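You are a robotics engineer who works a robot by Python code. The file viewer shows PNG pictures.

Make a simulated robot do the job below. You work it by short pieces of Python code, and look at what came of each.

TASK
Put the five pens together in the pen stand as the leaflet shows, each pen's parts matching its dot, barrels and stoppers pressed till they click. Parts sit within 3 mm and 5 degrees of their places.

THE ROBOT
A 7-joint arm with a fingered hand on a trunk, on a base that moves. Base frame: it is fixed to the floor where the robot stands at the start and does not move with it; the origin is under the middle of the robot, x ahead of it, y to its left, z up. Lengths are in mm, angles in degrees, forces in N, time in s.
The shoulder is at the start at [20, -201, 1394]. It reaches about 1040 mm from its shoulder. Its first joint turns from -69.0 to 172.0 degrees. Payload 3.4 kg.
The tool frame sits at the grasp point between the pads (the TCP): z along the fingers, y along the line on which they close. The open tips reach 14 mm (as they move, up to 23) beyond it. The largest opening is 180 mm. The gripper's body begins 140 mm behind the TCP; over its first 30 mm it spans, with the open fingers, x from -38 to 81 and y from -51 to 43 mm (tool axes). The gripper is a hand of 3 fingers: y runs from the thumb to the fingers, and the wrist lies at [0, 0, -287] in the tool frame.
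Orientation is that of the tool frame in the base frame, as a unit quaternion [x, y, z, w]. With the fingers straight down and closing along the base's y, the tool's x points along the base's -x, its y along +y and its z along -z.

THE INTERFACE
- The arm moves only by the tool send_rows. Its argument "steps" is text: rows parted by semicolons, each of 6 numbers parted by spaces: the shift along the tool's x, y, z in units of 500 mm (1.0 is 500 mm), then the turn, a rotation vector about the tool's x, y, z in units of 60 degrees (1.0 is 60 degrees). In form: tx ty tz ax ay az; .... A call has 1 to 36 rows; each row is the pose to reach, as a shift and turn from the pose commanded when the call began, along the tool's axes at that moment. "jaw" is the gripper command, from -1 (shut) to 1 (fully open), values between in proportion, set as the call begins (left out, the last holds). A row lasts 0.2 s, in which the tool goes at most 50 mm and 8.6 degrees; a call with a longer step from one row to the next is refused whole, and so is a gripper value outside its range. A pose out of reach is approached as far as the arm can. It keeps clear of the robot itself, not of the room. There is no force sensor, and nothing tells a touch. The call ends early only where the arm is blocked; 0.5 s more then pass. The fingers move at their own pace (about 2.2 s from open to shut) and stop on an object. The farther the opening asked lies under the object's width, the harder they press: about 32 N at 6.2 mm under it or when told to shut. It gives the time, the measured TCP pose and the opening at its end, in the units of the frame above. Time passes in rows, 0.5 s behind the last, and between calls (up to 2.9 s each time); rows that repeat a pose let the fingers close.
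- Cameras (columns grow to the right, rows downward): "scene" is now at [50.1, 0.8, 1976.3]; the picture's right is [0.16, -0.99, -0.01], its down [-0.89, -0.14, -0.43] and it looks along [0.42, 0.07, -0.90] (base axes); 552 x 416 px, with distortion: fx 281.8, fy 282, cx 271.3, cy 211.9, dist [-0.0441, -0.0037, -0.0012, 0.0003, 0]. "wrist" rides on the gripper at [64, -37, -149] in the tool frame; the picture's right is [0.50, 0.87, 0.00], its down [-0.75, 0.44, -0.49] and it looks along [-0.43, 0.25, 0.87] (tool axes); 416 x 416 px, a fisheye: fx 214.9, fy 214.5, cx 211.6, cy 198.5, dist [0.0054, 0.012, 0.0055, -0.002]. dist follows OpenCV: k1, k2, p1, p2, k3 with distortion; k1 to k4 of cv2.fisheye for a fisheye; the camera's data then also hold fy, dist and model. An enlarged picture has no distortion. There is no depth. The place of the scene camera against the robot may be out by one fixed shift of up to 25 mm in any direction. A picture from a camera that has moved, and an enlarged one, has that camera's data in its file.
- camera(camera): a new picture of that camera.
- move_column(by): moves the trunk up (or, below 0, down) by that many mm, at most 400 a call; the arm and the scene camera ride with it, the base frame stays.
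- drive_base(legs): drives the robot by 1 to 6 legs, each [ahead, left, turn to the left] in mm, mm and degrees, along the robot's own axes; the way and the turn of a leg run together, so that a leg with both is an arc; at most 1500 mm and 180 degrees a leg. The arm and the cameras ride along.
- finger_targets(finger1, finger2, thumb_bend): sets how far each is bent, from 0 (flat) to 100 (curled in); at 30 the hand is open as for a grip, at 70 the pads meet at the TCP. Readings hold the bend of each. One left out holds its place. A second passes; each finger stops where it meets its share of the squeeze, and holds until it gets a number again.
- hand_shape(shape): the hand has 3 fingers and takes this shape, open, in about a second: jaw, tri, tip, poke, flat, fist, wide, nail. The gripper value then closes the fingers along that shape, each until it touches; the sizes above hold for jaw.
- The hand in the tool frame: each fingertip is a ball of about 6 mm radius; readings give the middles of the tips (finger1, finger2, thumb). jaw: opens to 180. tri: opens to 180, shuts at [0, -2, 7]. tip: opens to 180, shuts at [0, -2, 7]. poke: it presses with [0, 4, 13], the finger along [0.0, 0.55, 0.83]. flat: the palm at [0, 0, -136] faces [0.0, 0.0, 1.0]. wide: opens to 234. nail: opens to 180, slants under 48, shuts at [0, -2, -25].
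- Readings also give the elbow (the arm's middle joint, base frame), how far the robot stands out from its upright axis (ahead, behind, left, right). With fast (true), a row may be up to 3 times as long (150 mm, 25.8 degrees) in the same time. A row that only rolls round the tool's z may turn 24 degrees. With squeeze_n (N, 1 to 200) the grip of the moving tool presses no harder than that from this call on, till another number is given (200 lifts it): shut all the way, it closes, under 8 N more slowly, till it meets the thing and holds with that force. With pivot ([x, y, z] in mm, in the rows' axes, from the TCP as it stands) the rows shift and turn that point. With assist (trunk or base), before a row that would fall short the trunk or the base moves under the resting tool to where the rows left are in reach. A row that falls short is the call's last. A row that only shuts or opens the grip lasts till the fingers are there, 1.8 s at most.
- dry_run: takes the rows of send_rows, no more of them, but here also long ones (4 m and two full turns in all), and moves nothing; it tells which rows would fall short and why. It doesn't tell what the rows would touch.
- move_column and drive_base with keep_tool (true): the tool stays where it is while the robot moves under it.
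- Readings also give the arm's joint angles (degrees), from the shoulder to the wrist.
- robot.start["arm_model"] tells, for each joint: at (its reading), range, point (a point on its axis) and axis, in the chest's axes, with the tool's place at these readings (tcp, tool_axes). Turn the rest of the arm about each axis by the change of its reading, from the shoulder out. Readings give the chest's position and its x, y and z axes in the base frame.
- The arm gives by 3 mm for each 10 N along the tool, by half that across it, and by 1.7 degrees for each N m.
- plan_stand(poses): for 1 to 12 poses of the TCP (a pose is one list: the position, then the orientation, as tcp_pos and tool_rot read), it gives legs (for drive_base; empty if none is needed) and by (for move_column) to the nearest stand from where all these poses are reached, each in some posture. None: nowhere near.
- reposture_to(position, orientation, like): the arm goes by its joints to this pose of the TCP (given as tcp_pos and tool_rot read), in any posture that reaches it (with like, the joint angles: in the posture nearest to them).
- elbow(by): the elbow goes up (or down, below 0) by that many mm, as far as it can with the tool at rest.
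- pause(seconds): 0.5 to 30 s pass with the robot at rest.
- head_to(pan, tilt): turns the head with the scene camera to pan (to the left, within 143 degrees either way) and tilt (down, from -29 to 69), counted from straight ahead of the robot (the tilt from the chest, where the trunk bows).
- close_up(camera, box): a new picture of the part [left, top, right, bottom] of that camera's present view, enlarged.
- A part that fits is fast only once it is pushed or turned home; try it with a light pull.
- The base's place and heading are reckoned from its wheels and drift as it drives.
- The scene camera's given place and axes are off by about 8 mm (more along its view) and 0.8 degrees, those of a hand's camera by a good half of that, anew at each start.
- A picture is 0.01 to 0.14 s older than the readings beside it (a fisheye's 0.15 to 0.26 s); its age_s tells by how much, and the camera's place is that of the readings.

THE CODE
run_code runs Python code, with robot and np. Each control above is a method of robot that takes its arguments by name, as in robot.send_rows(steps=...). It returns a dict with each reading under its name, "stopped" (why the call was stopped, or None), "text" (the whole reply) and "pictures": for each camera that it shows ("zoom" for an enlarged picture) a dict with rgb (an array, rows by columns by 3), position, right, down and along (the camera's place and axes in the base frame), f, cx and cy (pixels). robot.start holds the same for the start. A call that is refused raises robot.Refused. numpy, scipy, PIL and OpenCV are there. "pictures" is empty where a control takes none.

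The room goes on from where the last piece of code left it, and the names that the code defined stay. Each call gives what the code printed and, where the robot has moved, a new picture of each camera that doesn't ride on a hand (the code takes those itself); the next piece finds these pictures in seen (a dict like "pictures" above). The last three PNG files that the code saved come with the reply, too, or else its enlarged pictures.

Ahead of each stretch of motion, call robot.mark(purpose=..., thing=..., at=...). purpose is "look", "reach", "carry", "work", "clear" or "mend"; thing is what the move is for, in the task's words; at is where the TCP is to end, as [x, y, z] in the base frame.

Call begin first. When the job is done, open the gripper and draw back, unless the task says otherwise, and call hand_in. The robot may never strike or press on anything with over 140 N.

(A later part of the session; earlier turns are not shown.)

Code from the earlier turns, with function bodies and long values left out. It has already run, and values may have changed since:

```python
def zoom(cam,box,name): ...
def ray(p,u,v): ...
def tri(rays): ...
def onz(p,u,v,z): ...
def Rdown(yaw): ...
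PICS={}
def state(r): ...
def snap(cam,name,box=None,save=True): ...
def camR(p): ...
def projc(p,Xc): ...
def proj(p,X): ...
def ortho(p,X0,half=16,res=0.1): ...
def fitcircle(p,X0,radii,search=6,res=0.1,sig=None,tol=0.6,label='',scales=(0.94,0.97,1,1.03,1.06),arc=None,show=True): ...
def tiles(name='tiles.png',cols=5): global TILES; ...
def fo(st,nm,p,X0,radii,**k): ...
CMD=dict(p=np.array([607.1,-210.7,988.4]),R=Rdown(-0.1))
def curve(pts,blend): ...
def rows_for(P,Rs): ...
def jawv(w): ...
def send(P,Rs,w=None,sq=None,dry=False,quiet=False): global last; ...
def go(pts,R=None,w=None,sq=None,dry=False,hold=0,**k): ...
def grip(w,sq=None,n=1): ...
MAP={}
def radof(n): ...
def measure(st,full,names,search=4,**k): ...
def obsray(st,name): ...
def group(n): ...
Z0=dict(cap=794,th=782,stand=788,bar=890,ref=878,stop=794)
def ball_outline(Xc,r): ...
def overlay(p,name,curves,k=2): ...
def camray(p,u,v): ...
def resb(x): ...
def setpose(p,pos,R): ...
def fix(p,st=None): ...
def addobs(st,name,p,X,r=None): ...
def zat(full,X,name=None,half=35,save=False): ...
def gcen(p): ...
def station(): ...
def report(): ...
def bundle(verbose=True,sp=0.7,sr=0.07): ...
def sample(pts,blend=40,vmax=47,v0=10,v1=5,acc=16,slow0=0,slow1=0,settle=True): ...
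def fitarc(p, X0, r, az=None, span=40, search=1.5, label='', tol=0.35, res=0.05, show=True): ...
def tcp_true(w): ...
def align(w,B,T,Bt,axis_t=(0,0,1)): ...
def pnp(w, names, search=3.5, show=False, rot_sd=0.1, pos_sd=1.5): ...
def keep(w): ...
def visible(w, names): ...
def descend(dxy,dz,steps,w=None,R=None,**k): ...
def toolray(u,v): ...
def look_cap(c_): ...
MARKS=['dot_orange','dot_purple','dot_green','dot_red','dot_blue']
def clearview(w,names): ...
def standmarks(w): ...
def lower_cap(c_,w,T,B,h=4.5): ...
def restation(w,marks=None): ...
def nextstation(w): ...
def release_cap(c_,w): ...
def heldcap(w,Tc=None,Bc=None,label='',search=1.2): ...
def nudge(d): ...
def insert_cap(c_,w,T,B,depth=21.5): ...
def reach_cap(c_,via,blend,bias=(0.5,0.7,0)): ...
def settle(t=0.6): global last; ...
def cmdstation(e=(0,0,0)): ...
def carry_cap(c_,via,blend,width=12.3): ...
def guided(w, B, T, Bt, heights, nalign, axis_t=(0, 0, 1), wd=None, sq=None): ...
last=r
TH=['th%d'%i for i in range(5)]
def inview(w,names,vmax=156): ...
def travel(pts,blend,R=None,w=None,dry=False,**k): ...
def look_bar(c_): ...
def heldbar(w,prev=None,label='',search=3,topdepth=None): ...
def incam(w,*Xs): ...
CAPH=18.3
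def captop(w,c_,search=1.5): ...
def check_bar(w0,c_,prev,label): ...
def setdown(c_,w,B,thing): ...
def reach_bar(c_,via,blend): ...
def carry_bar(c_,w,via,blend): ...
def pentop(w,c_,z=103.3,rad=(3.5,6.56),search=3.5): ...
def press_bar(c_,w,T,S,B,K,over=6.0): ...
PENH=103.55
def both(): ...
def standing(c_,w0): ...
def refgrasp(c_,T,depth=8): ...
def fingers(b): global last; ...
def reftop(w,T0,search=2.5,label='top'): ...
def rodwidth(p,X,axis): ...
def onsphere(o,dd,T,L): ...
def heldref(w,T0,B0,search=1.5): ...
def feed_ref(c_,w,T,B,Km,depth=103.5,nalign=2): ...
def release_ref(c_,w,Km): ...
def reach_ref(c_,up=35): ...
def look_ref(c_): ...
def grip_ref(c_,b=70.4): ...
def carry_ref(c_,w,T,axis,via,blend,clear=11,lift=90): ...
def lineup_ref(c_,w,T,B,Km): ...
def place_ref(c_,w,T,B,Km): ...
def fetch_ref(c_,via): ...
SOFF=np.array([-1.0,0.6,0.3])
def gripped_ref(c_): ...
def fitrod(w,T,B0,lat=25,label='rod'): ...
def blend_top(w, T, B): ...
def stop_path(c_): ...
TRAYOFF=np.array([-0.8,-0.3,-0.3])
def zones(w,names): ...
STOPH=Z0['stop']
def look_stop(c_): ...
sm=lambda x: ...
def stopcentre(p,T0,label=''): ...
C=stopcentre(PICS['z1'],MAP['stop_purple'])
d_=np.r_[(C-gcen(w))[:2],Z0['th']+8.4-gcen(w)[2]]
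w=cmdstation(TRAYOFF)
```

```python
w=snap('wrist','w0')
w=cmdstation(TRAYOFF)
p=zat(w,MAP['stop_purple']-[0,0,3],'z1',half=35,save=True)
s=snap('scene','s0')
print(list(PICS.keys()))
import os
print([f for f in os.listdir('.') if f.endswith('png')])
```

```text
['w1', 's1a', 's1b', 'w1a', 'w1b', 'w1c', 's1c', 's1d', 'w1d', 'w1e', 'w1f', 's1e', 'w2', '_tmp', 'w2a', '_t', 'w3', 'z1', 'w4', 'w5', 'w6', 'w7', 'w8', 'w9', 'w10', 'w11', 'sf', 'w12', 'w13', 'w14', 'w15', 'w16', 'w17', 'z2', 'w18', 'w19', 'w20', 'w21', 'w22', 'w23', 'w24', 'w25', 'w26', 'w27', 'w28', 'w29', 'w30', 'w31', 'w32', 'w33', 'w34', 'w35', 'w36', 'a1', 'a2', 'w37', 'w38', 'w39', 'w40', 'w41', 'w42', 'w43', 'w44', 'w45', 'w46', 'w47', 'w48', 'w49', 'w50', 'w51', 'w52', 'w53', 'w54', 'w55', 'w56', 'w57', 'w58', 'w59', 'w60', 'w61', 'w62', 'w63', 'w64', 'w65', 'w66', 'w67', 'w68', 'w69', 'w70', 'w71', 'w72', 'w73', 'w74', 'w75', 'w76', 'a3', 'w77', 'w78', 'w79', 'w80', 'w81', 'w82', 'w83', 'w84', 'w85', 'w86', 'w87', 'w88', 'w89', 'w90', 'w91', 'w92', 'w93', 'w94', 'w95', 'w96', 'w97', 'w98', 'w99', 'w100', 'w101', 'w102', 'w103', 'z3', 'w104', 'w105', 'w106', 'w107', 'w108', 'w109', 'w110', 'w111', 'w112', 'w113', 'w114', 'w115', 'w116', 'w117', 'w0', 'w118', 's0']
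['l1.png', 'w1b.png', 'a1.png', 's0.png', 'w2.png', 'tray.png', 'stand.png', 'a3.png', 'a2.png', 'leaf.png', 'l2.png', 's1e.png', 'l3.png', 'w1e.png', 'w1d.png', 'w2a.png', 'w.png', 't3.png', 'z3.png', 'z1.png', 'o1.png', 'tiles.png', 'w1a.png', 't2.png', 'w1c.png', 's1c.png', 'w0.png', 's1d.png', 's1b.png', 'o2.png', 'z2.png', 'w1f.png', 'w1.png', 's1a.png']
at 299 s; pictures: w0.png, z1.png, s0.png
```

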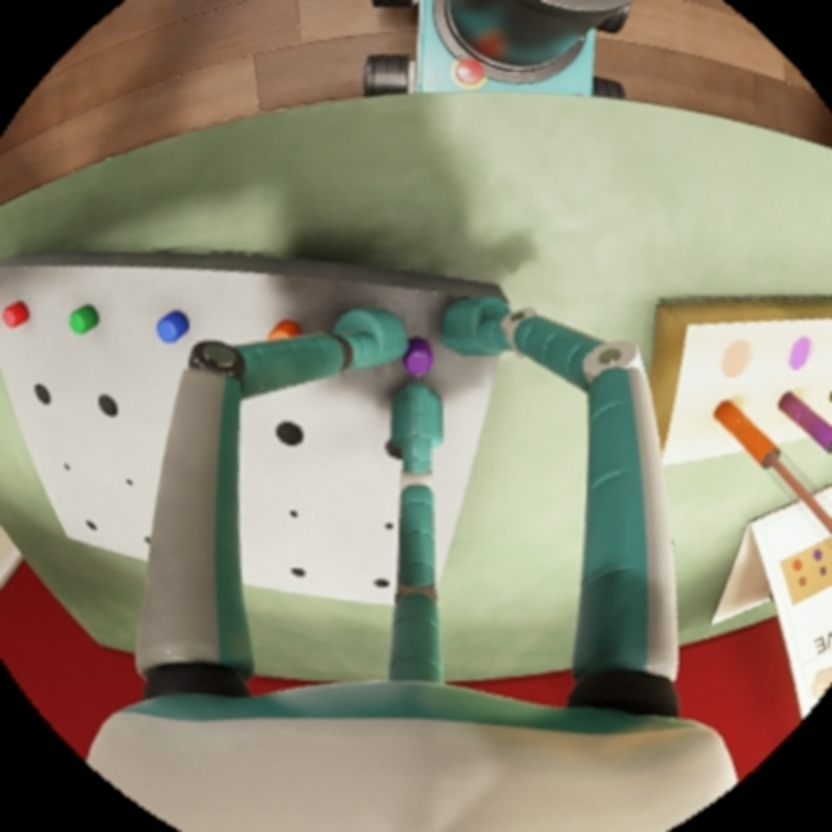

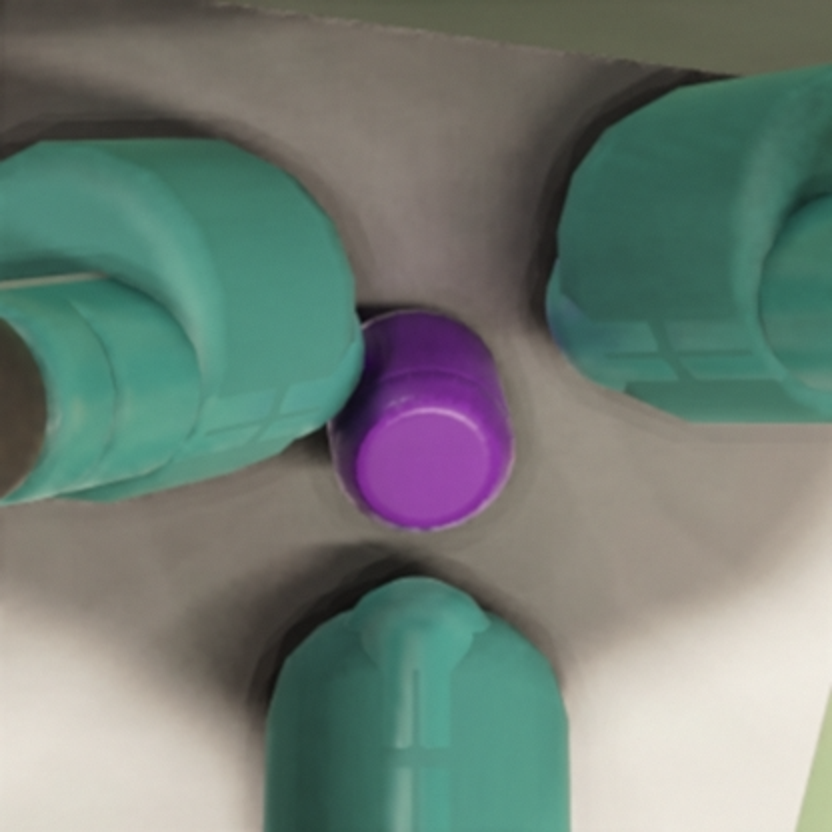

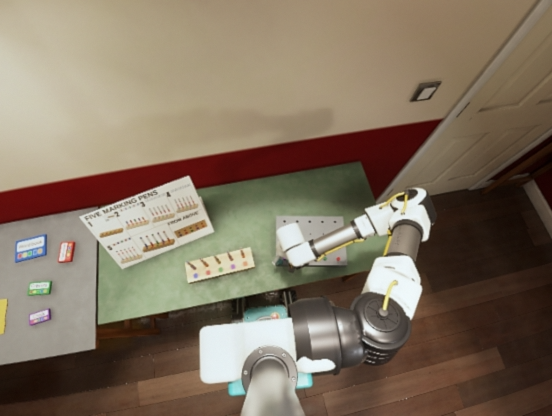

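```python
p=snap('scene','l1',[78,170,222,275])
print(robot.start['text'][:3000])
```

```text
t: 0.0
tcp_pos: [438.6, -444.3, 988.4]
tool_rot: [-0.001, 1.0, 0.0, 0.0]
grip_width: 179.9
shape: jaw
bend: [30.0, 30.0, 30.0]
fingertips: [[83.2, 47.9, 6.5], [-83.1, 48.4, 6.8], [0.3, -96.0, 7.4]]
joint angles: [32.4, 77.1, -44.4, 118.3, 74.8, -85.4, -53.1]
elbow: [97.5, -574.1, 1318.4]
trunk travel left (down, up): [-500.0, 43.0]
robot x, y, heading: [0.3, -2.5, 0.1]
stands out: [533.0, 256.0, 236.0, 658.0]
chest position: [2.1, -9.2, 1393.9]
chest axes: [[1.0, 0.0, -0.0029], [0.0, 1.0, 0.0059], [0.0029, -0.0059, 1.0]]
head pan, tilt: [9.3, 64.5]
at 299 s; pictures: l1.png
```

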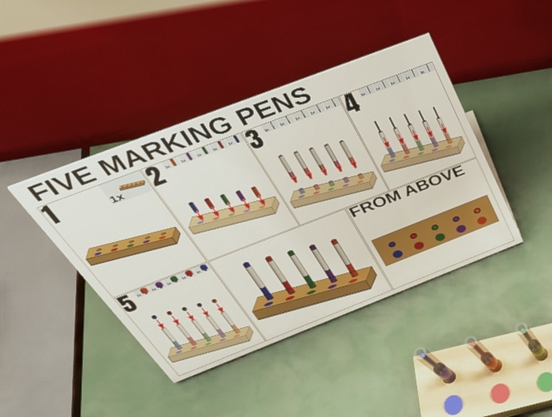

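```python
p=snap('scene','l2',[104,233,148,266])
p=snap('scene','l3',[108,236,136,257])
```

```text
at 299 s; pictures: l2.png, l3.png
```

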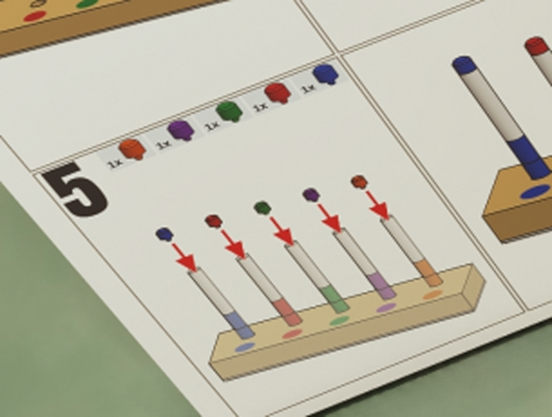

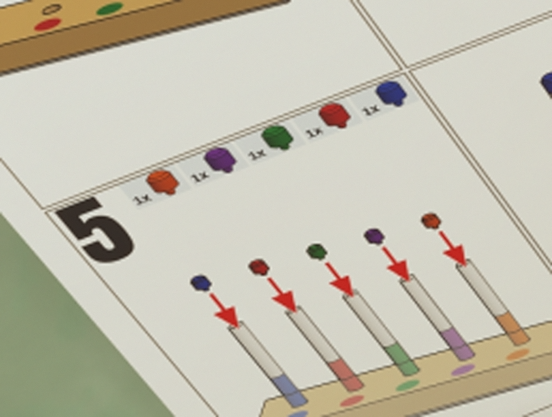

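```python
robot.mark(purpose='mend',thing='purple stopper',at=[474,126,810])
fingers(64.0)
nudge([0,0,2.4]); settle(0.5)
print(last['fingertips'],last['bend'])
w,T=look_stop('purple')
C=stopcentre(PICS['z1'],MAP['stop_purple']); print('centre-g',(C-gcen(w)).round(2)); tiles()
```

```text
t 300.1 bend [65.0, 64.0, 64.0] tips [[15.0, 9.1, 8.8], [-17.3, 10.2, 6.8], [-0.2, -19.8, 6.4]] radii [17.5 20.1 19.8] grip 16.8 None
t 300.9 rows 1 cmd [474.2  125.6  809.94] meas-cmd [-1.3   1.    0.16] rot [ 0.17  0.19 -0.13] grip 18.4  
[[16.3, 10.0, 7.5], [-17.3, 10.2, 6.8], [-0.2, -19.8, 6.4]] [64.0, 64.0, 64.0]
['th0', 'th1', 'th3']
w119 pnp n 3 max res 0.06 shift [-0.27  0.36 -0.43] true-cmd [-1.09  0.18 -0.74] rot [0.06 0.14 0.03]
top-g [ 1.82 -0.12  1.84] top-map [1.45 0.06 0.  ] [4.701] 104 0.096 low-top [ -1.12   0.36 -10.6 ] balls over tray 9.76
outer [6.674] low-outer [-0.2   0.08 -8.3 ]
centre-g [ 1.18  0.17 -5.31]
at 301 s; pictures: scene, z1.png, tiles.png
```

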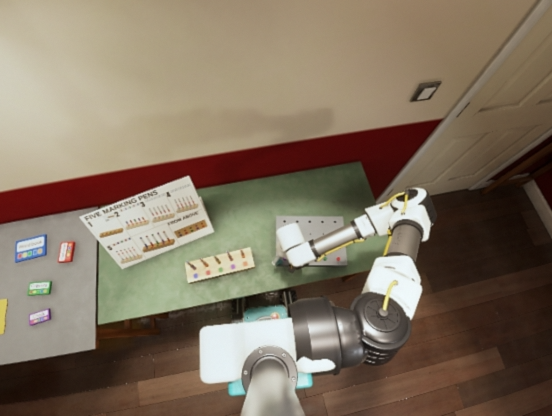

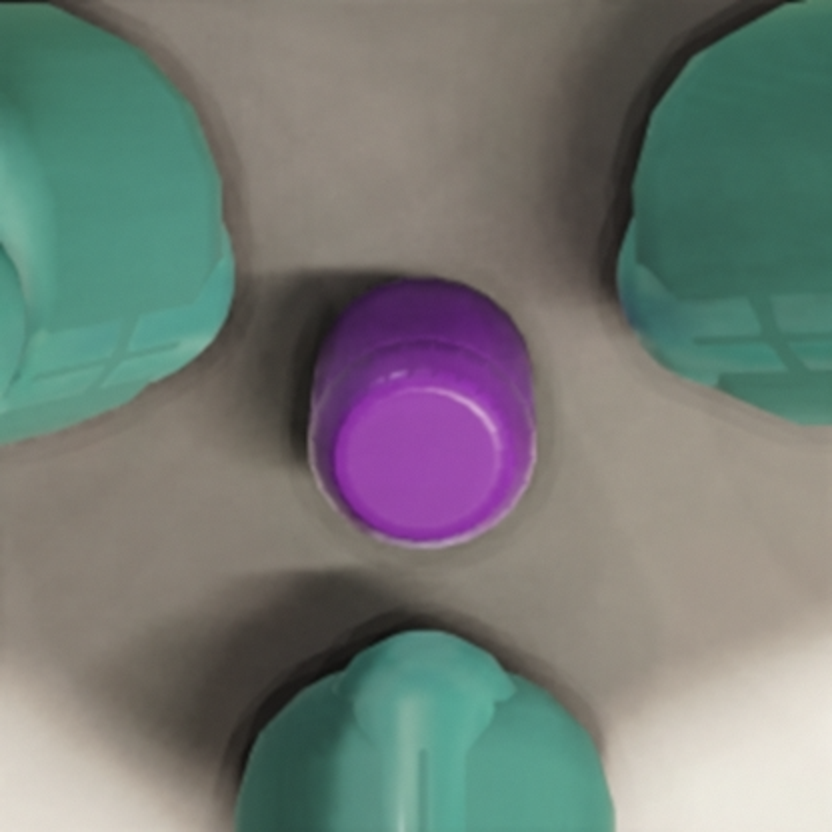

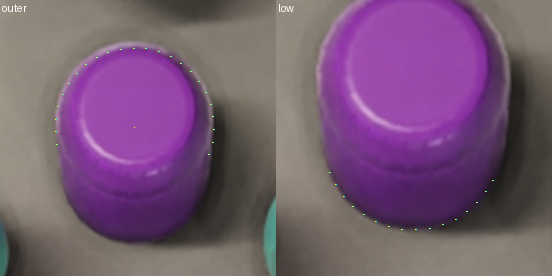

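```python
robot.mark(purpose='reach',thing='purple stopper',at=[475.3,125.8,810])
nudge([1.1,0.15,0])
fingers(68.8); settle(0.6); print(last['fingertips'],last['bend'],last['tcp_pos'])
w,T=look_stop('purple')
```

```text
t 302.0 rows 1 cmd [475.3  125.75 809.94] meas-cmd [-0.2   1.35  1.76] rot [ 0.17  0.19 -0.13] grip 19.4  
t 303.3 bend [67.0, 68.0, 68.0] tips [[10.1, 6.6, 7.2], [-9.6, 5.8, 7.4], [-0.6, -10.7, 6.3]] radii [12.1 11.2 10.7] grip 5.3 None
[[10.3, 5.9, 8.4], [-9.6, 5.8, 7.4], [-0.6, -10.7, 6.3]] [67.0, 68.0, 68.0] [475.1, 127.0, 811.8]
['th0', 'th1', 'th3']
w120 pnp n 3 max res 0.05 shift [ 0.26  0.12 -0.05] true-cmd [-0.51  0.01 -0.33] rot [0.11 0.14 0.06]
top-g [1.04 0.63 1.43] top-map [2.36 0.79 0.  ] [4.668] 107 0.065 low-top [ -1.68   0.   -10.6 ] balls over tray 10.16
at 304 s; pictures: scene, z1.png, tiles.png
```

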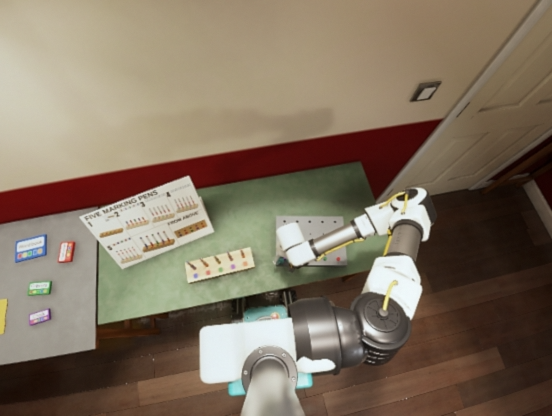

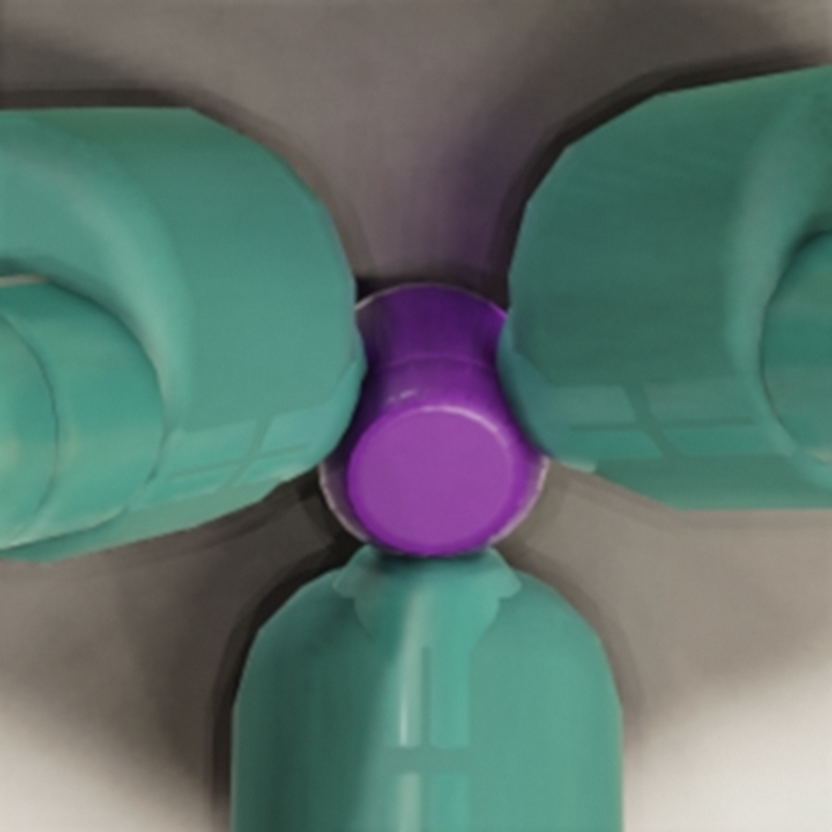

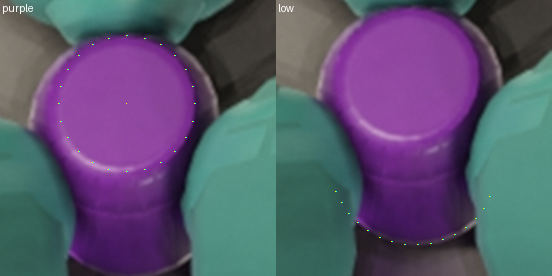

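```python
PREF=PICS['z1']; wprev=w
robot.mark(purpose='carry',thing='purple stopper',at=[475.3,125.8,834])
p0=CMD['p'].copy()
send([p0+[0,0,z] for z in (2,6,12,19,23.5,24)],[CMD['R']]*6)
print(last['fingertips'],last['bend'])
w=nextstation(wprev); pnp(w,zones(w,TH),rot_sd=0.12,pos_sd=1.5,search=4)
g=gcen(w); p=zat(w,g-[0,0,2],'z1',half=24,save=True)
f=fitcircle(p,g+[0.8,0.5,1.5],[4.6],search=2.5,tol=0.3,res=0.05,scales=(.97,1,1.03),label='top')
E=fitarc(p,f['X']-[0.8,0,11.5],6.45,span=40,search=2,label='low')
print('top-g',(f['X']-g).round(2),f['r'],'low-top',(E-f['X']).round(2)); tiles()
```

```text
t 305.4 rows 6 cmd [475.3  125.75 833.94] meas-cmd [-0.2   2.45  0.16] rot [ 0.17  0.19 -0.13] grip 5.1  
[[10.3, 5.9, 8.4], [-9.6, 5.8, 7.4], [-0.6, -10.7, 6.3]] [67.0, 68.0, 68.0]
w121 pnp n 2 max res 0.0 shift [-0.04 -0.35 -1.26] true-cmd [-0.59 -0.28 -1.61] rot [0.22 0.1  0.08]
top-g [0.91 0.84 1.5 ] [4.838] low-top [ -0.54  -0.42 -11.5 ]
at 305 s; pictures: scene, z1.png, tiles.png
```

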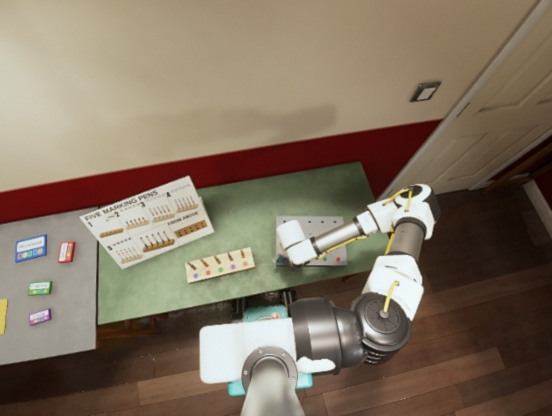

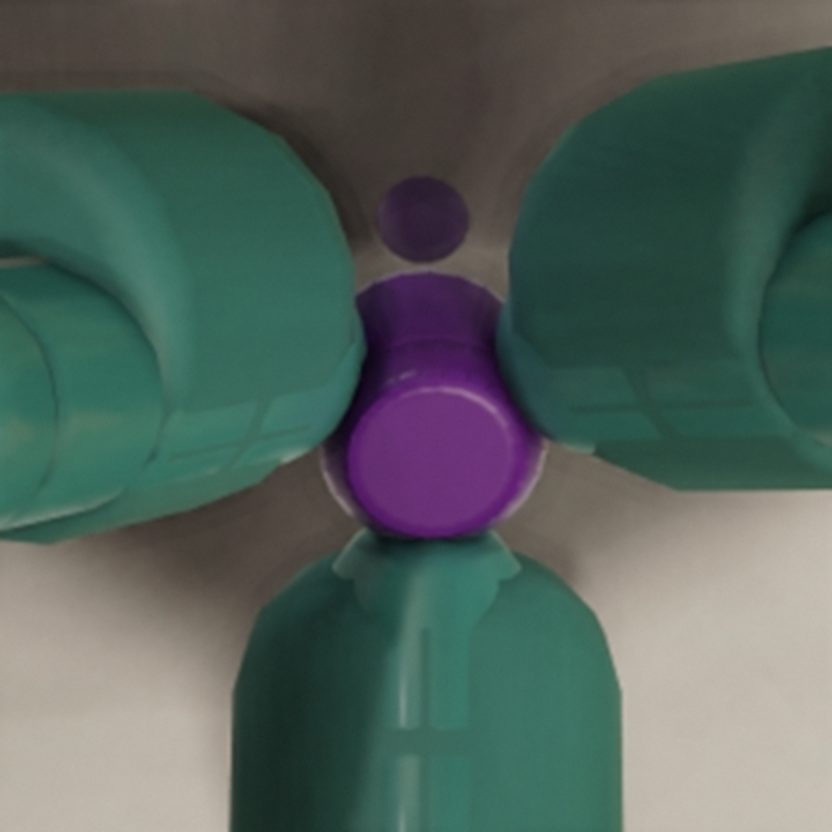

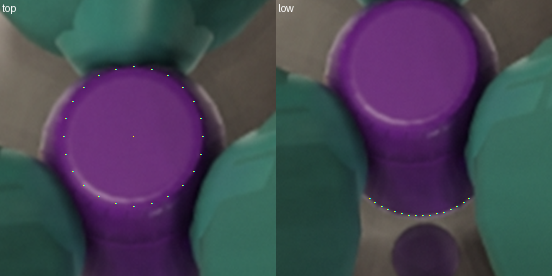

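```python
H=np.r_[MAP['stop_purple'][:2],Z0['th']]
p=zat(w,H+[0,0,0],'z2',half=14,save=True)
f=fitcircle(p,H,[3.1],search=2.5,tol=0.3,res=0.05,scales=(.9,1,1.1),label='hole'); print(f, (f['X']-H).round(2)); tiles()
snap('wrist','w0');
```

```text
{'X': array([473.671, 125.599, 792.144]), 'r': array([3.026]), 'rms': np.float64(0.025137216871215173), 'n': 118} [ 0.2  -0.01  0.  ]
at 305 s; pictures: z2.png, tiles.png, w0.png
```

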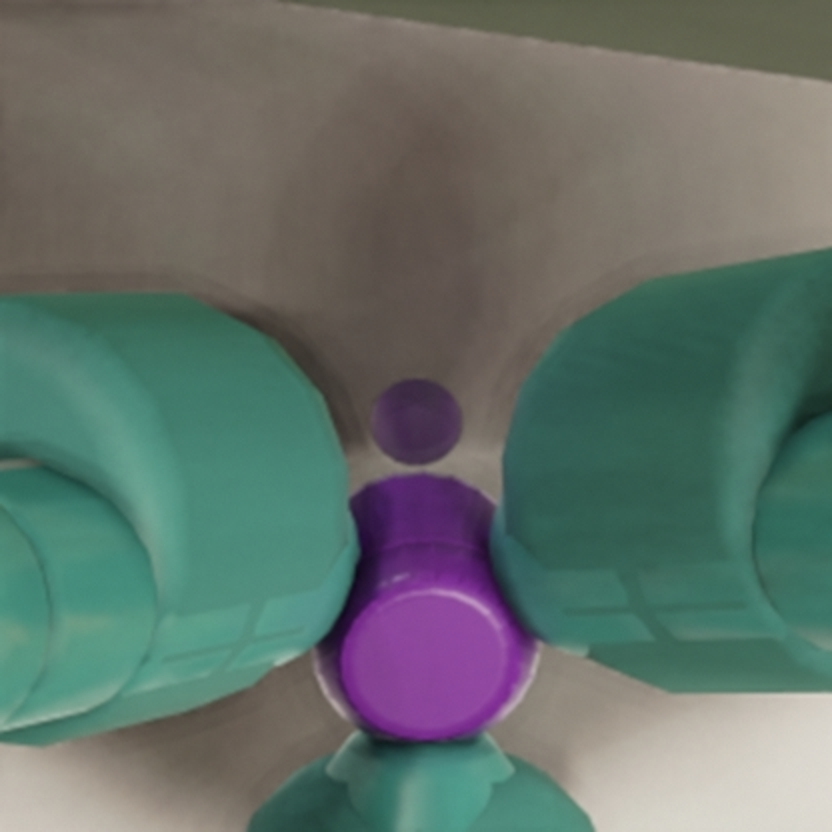

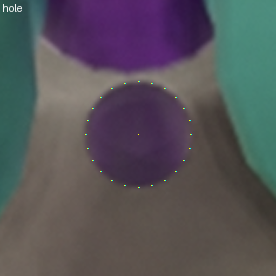

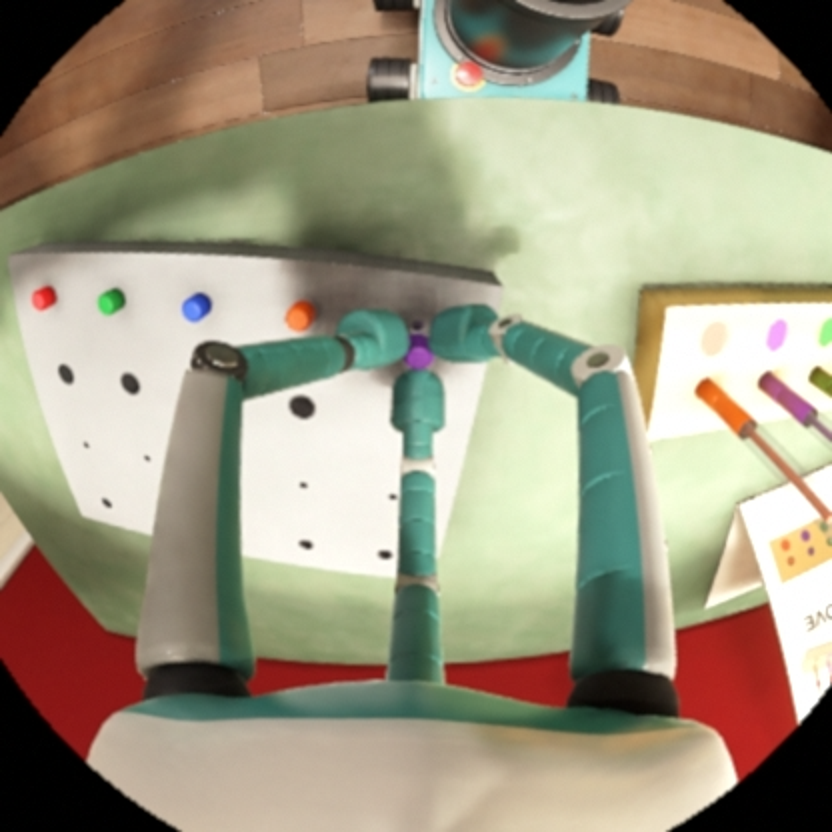

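```python
def mouth(c_): return MAP['hole_'+c_]+[0,0,CAPH+PENH]
M=mouth('purple'); hov=M+[3,0,26+17.3]-SOFF
pts=[CMD['p']+[4,0,38],np.array([505,240,968.]),hov+[0,0,8],hov]
r=travel(pts,[40,60,20],dry=True,slow0=0,v0=12)
print(hov)
```

```text
every row is in reach
fingertips at the last pose, as now bent (base frame): [[490.0, 361.0, 953.0], [507.0, 352.0, 954.0], [491.0, 341.0, 954.0]]
[495.467 349.529 959.591]
at 305 s; pictures: scene
```

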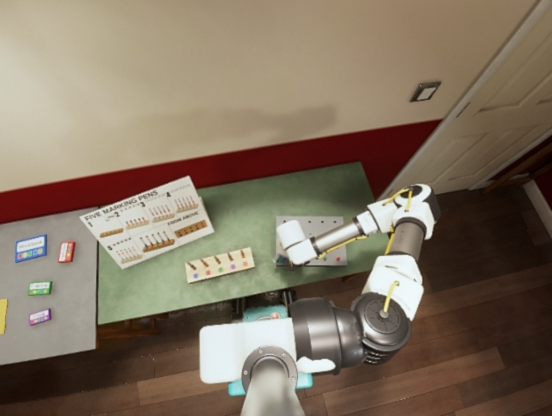

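```python
robot.mark(purpose='carry',thing='purple stopper',at=[round(float(x)) for x in hov])
travel(pts,[40,60,20],slow0=0,v0=12); settle(0.5)
print(last['fingertips'],last['bend'])
w=cmdstation(SOFF); pnp(w,inview(w,MARKS),rot_sd=0.15,pos_sd=2,search=4)
g=gcen(w); p=zat(w,g-[0,0,14],'z1',half=26,save=True)
f=fitcircle(p,g+[0.8,0.5,1.5],[4.6],search=2.5,tol=0.3,res=0.05,scales=(.97,1,1.03),label='top')
E=fitarc(p,f['X']-[0.8,0,11.5],6.45,span=40,search=2,label='low')
print('top-g',(f['X']-g).round(2),f['r'],'low-top',(E-f['X']).round(2))
m=pentop(w,'purple',z=PENH); print('mouth-map',(m['X']-M).round(2),m['r'],m['n'],m['rms']); tiles()
```

```text
t 308.5 rows 13 cmd [495.47 349.53 959.59] meas-cmd [-0.27  1.17  2.11] rot [ 0.17  0.19 -0.13] grip 4.8  
[[10.3, 5.9, 8.4], [-9.6, 5.8, 7.4], [-0.6, -10.7, 6.3]] [67.0, 68.0, 68.0]
w122 pnp n 5 max res 0.05 shift [ 0.33 -0.33  0.37] true-cmd [-0.64  0.24  0.69] rot [0.09 0.27 0.09]
top-g [1.07 0.83 1.5 ] [4.835] low-top [ -0.56  -0.44 -11.5 ]
mouth-map [ 0.7   0.48 -0.  ] [3.461 6.491] 213 0.04971344311716024
at 309 s; pictures: scene, z1.png, tiles.png
```

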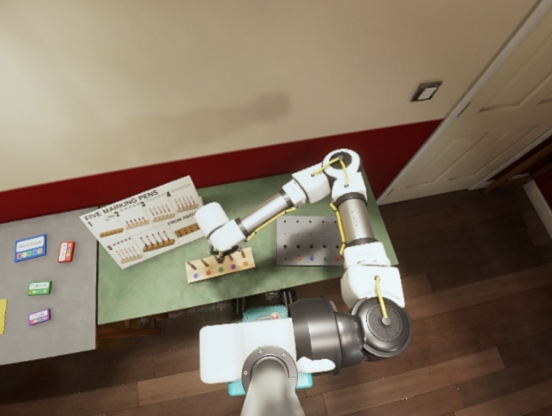

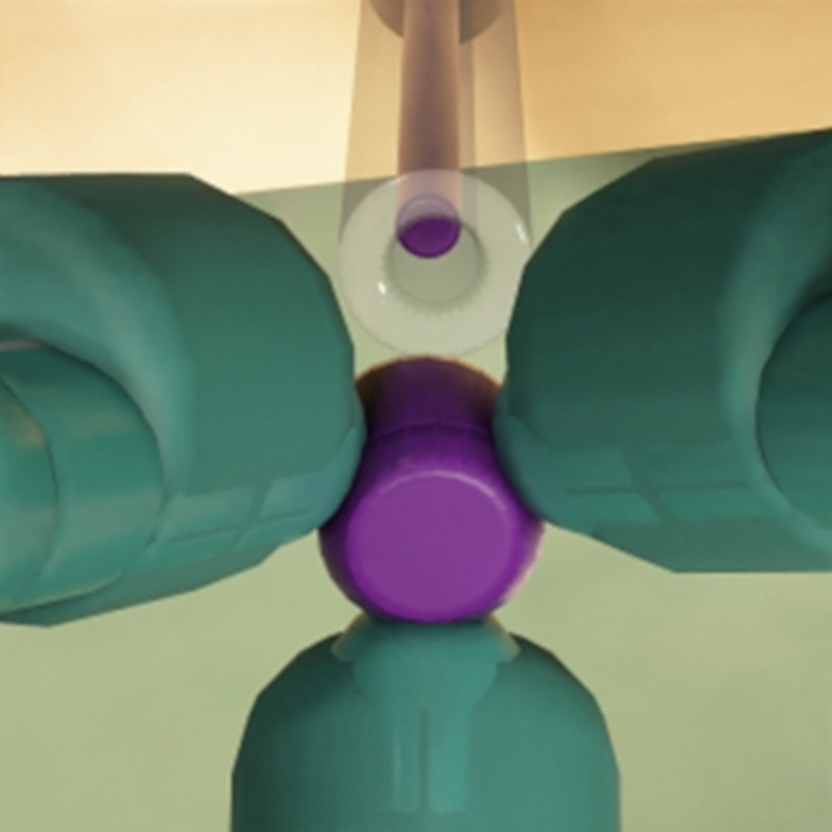

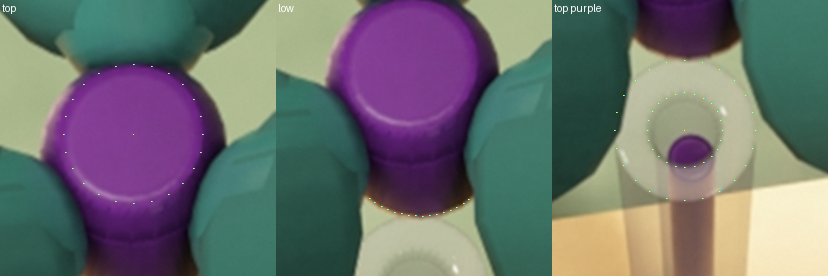

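```python
def heldstop(w,prev=None,name='z1',depth=1.5):
    g=gcen(w); p=zat(w,g-[0,0,8],name,half=24,save=True)
    if prev is None: T0=g+[0.5,0,depth]; B0=None
    else: T0,B0=[w['position']+camR(w)@x for x in prev]
    f=fitcircle(p,T0,[4.7],search=2.5,tol=0.3,res=0.05,scales=(.97,1,1.03),label='top'); T=f['X']
    E=fitarc(p,T-[0,0,11.5],6.45,span=40,search=2,label='low')
    print('top-g',(T-g).round(2),'r',f['r'].round(2),'low-top',(E-T).round(2))
    return T,E,p
T,B=f['X'],E; Mp=m['X']; prev=incam(w,T,B)
robot.mark(purpose='carry',thing='purple stopper',at=[round(float(x)) for x in Mp+[0,0,17.3]])
guided(w,B,T,Mp,[22,16.5,11.5,9,8.2,8],4); settle(0.5)
w=nextstation(w); pnp(w,inview(w,MARKS),rot_sd=0.15,pos_sd=2,search=4)
T,B,p=heldstop(w,prev)
R_=fitarc(p,Mp,6.5,span=40,search=1.2,label='rim'); print('low-mouth',(B-Mp).round(2),'rim-mouth',(R_-Mp).round(2)); tiles()
```

```text
t 310.3 rows 6 cmd [491.48 349.31 941.13] meas-cmd [1.52 1.69 1.97] rot [0.14 0.31 0.1 ] grip 4.8  
w123 pnp n 5 max res 0.08 shift [0.46 1.04 0.82] true-cmd [-0.1   1.11  1.54] rot [0.1  0.2  0.07]
top-g [1.07 0.85 1.58] r [4.9] low-top [ -0.14  -0.08 -11.5 ]
low-mouth [0.48 0.88 8.88] rim-mouth [-0.12  0.28  0.  ]
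at 311 s; pictures: scene, z1.png, tiles.png
```

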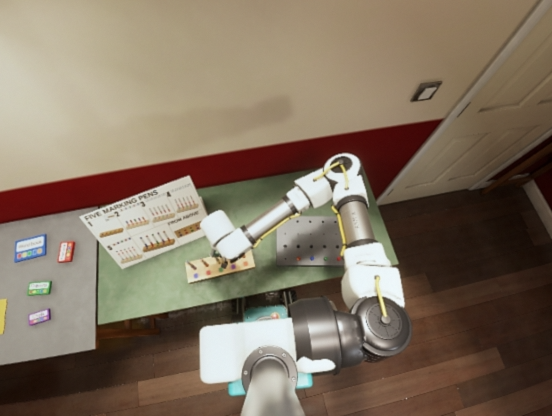

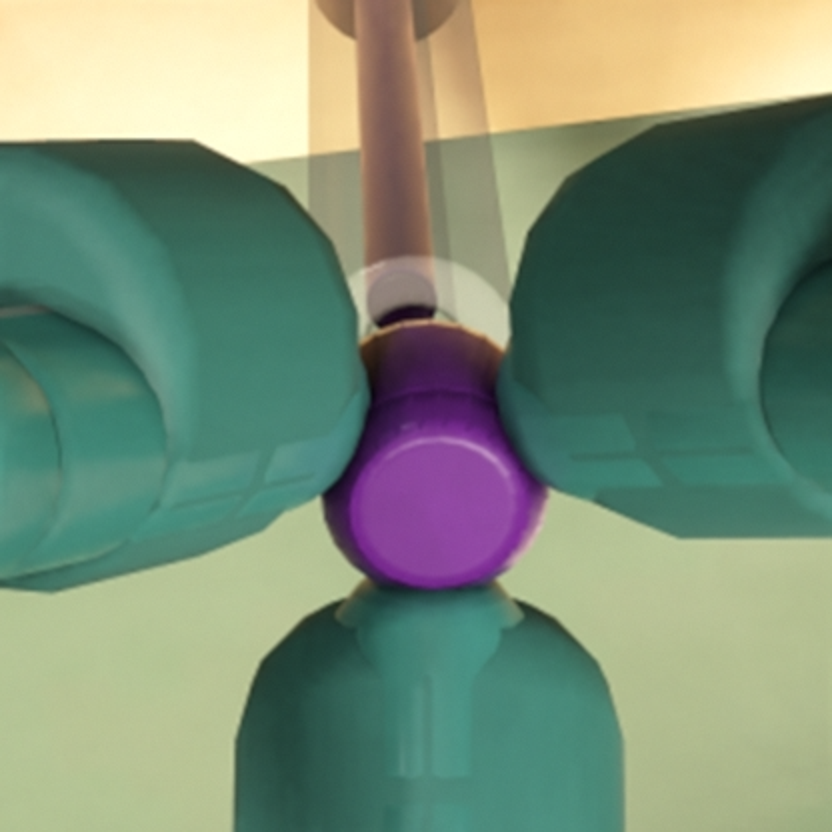

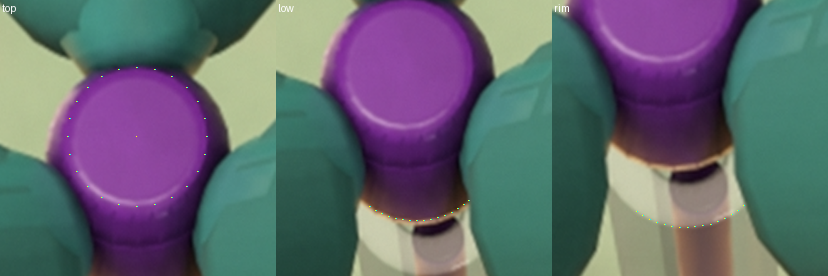

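```python
prev=incam(w,T,B); Mq=(Mp+R_)/2
guided(w,B,T,Mq,[8.3,6.5,4.5,2.5,1.0,0.5],1); settle(0.5)
print(last['fingertips'],last['bend'])
w=nextstation(w); pnp(w,inview(w,MARKS),rot_sd=0.15,pos_sd=2,search=4)
T,B,p=heldstop(w,prev); print('low-mouth',(B-Mq).round(2)); tiles()
```

```text
t 312.2 rows 6 cmd [490.73 348.45 932.73] meas-cmd [-0.23  0.05  2.67] rot [-0.09  0.26  0.09] grip 4.7  
[[10.3, 5.9, 8.4], [-9.6, 5.8, 7.4], [-0.6, -10.7, 6.3]] [67.0, 68.0, 68.0]
w124 pnp n 5 max res 0.07 shift [-0.71 -0.66  0.1 ] true-cmd [-0.83  0.19  1.61] rot [-0.21  0.17  0.05]
top-g [1.35 0.74 1.6 ] r [4.87] low-top [ -0.22   0.26 -11.5 ]
low-mouth [-0.65 -0.81  0.57]
at 313 s; pictures: scene, z1.png, tiles.png
```

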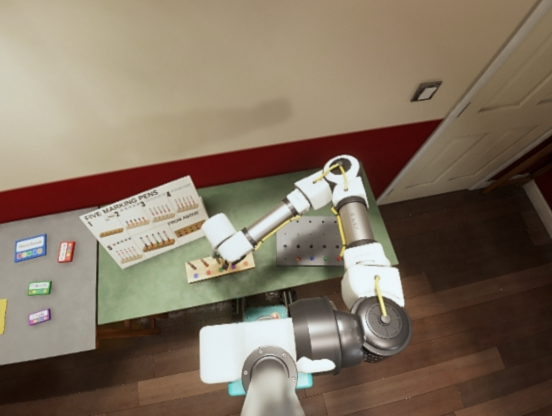

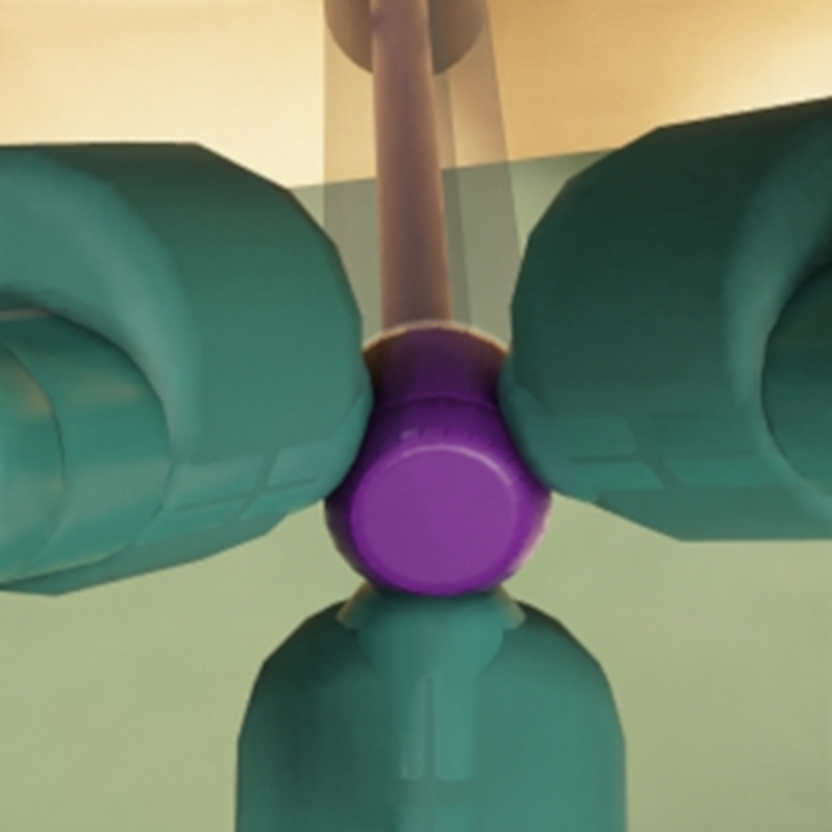

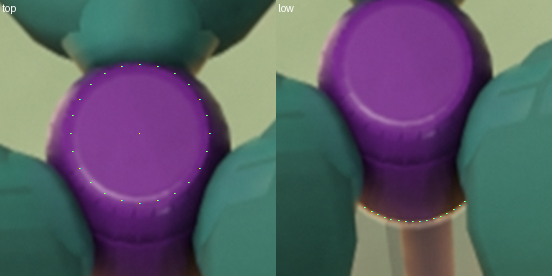

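```python
prev=incam(w,T,B)
robot.mark(purpose='work',thing='purple stopper',at=[491,349,926])
send([CMD['p']+[0.4,0.5,-1.0]],[CMD['R']],sq=16)
fingers(70.0)
w=nextstation(w); pnp(w,inview(w,MARKS),rot_sd=0.15,pos_sd=2,search=4)
T,B,p=heldstop(w,prev); print('low-mouth',(B-Mq).round(2)); tiles()
```

```text
t 313.5 rows 1 cmd [491.13 348.95 931.73] meas-cmd [-0.33 -0.85  2.47] rot [-0.09  0.26  0.09] grip 4.1  
t 314.4 bend [67.0, 67.0, 70.0] tips [[10.1, 5.6, 10.1], [-9.6, 5.9, 10.1], [-0.4, -7.8, 8.5]] radii [11.5 11.3  7.8] grip 1.8 None
w125 pnp n 5 max res 0.06 shift [-0.32 -0.37  0.62] true-cmd [-1.17 -0.15  2.23] rot [-0.02  0.13  0.08]
top-g [2.98 2.65 1.6 ] r [4.88] low-top [ -0.34   0.12 -11.5 ]
low-mouth [0.92 1.15 0.19]
at 314 s; pictures: scene, z1.png, tiles.png
```

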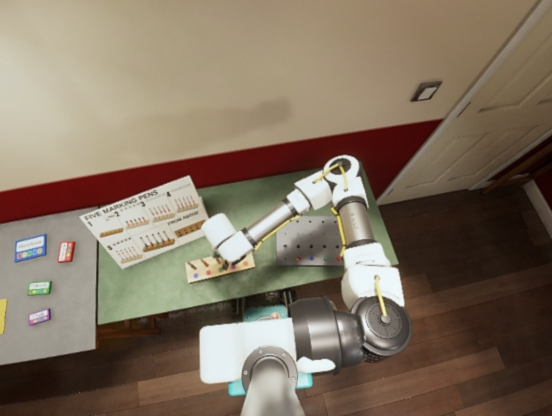

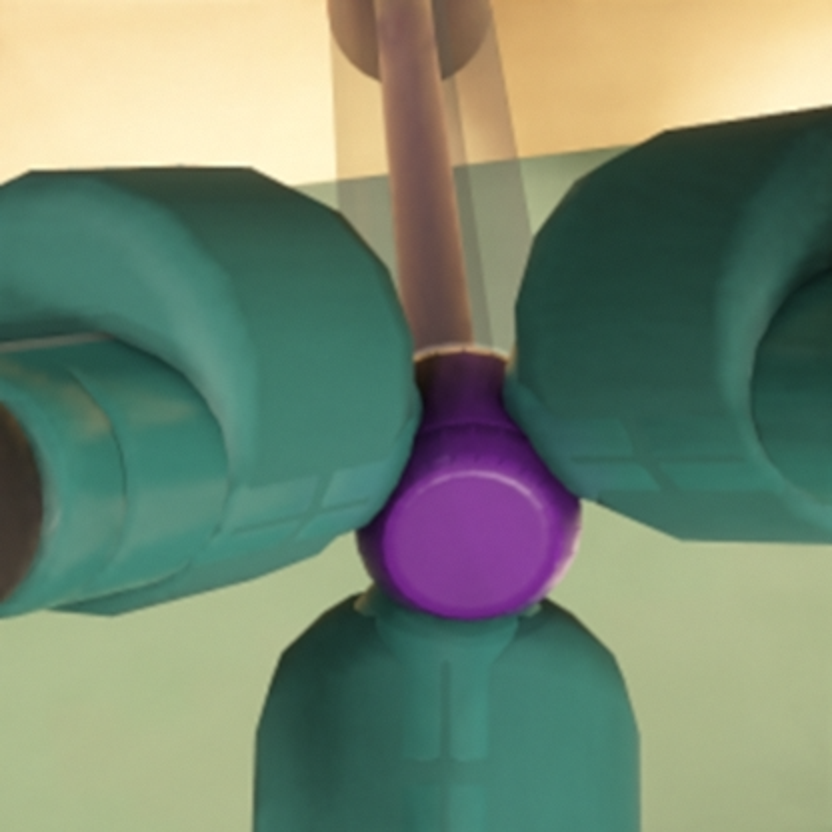

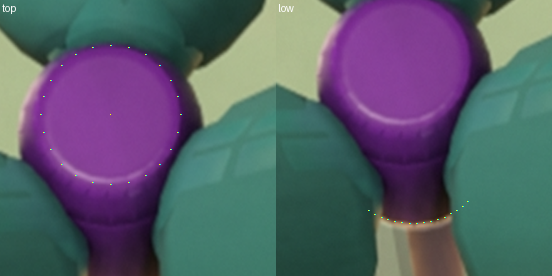

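```python
prev=incam(w,T,B); p0=CMD['p'].copy(); P_seat=p0+[-0.9,-1.1,0]
send([p0+[-0.9*min(1,k/2),-1.1*min(1,k/2)-0.3*z,-z] for k,z in zip((1,2,3,4,5),(1.5,3,4.5,6,6))],[CMD['R']]*5)
print(last['fingertips'],last['bend'])
w=nextstation(w); pnp(w,inview(w,MARKS),rot_sd=0.3,pos_sd=4,search=5)
T,B,p=heldstop(w,prev); print('low-mouth',(B-Mq).round(2)); tiles()
```

```text
t 315.6 rows 5 cmd [490.23 346.05 925.73] meas-cmd [1.87 2.45 6.67] rot [ 0.05 -0.13  0.09] grip 1.5  
[[9.7, 6.0, 8.9], [-10.4, 5.7, 9.7], [-0.4, -7.8, 8.5]] [67.0, 67.0, 70.0]
w126 pnp n 5 max res 0.03 shift [0.61 0.91 4.15] true-cmd [-0.48  0.98  6.43] rot [ 0.18 -0.17  0.11]
top-g [3.58 2.   1.63] r [4.92] low-top [ -0.4   0.3 -11.5]
low-mouth [ 1.29 -1.06 -1.58]
at 316 s; pictures: scene, z1.png, tiles.png
```

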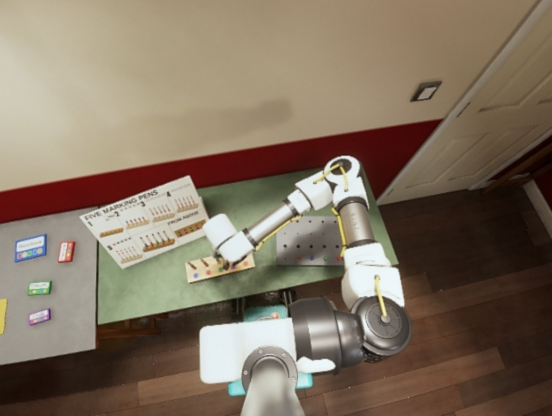

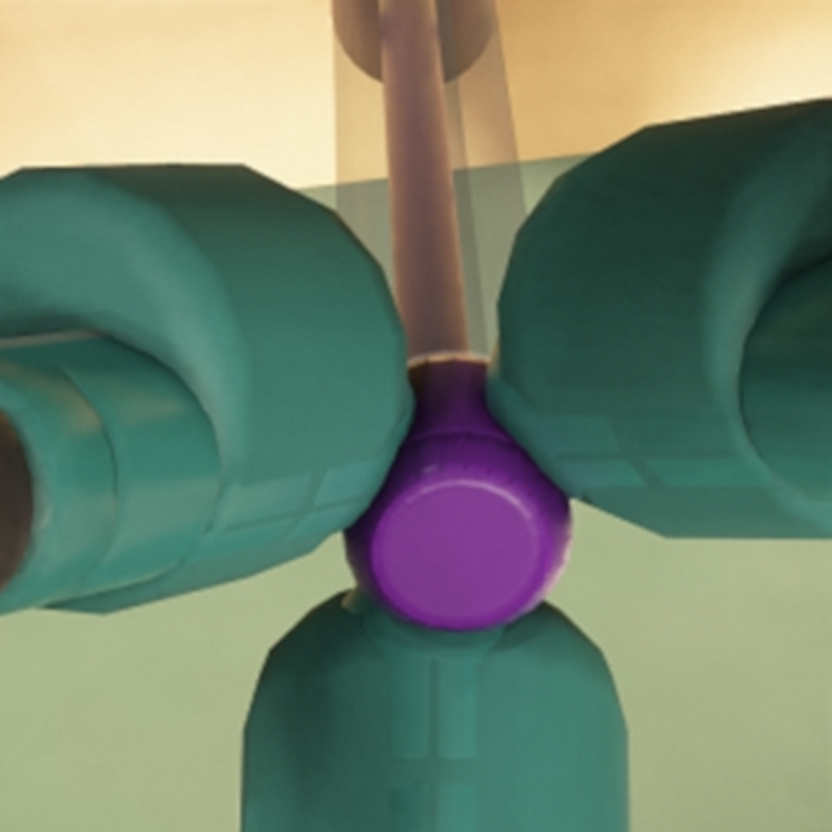

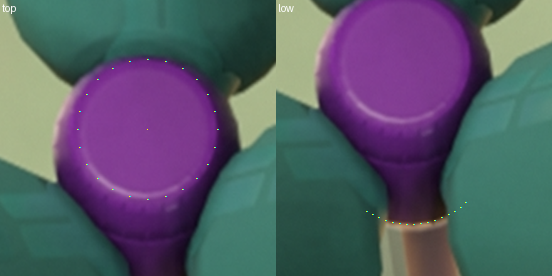

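```python
prev=incam(w,T,B); p1=CMD['p'].copy()
P=[p1+[-0.3,0,-1.2],p1+[-0.5,-0.1,-2.2],p1+[-0.5,-0.1,-2.2]]+[P_seat+[-0.5,dy,z] for dy,z in ((-0.8,-4),(0,0),(0,3),(0,5),(0,5.2))]
send(P,[CMD['R']]*len(P))
print(last['fingertips'],last['bend'])
w=nextstation(w); pnp(w,inview(w,MARKS),rot_sd=0.3,pos_sd=5,search=6)
T,B,p=heldstop(w,prev); print('low-mouth',(B-Mq).round(2)); tiles()
K=MAP['hole_purple']; zat(w,K+[0,0,15],'z2',half=30,save=True);
```

```text
t 317.6 rows 8 cmd [489.73 347.85 936.93] meas-cmd [0.17 1.65 2.57] rot [-0.11  0.15  0.09] grip 0.1  
[[7.9, -1.9, 7.7], [-6.8, 0.5, 8.5], [0.2, -6.1, 6.4]] [70.0, 70.0, 70.0]
w127 pnp n 5 max res 0.04 shift [-0.53 -1.41 -6.23] true-cmd [-1.15 -0.13  0.15] rot [-0.12  0.27  0.07]
top-g [6.16 1.04 1.59] r [4.58] low-top [  1.42   2.2  -11.5 ]
low-mouth [4.47 0.53 3.29]
at 318 s; pictures: scene, z1.png, tiles.png, z2.png
```

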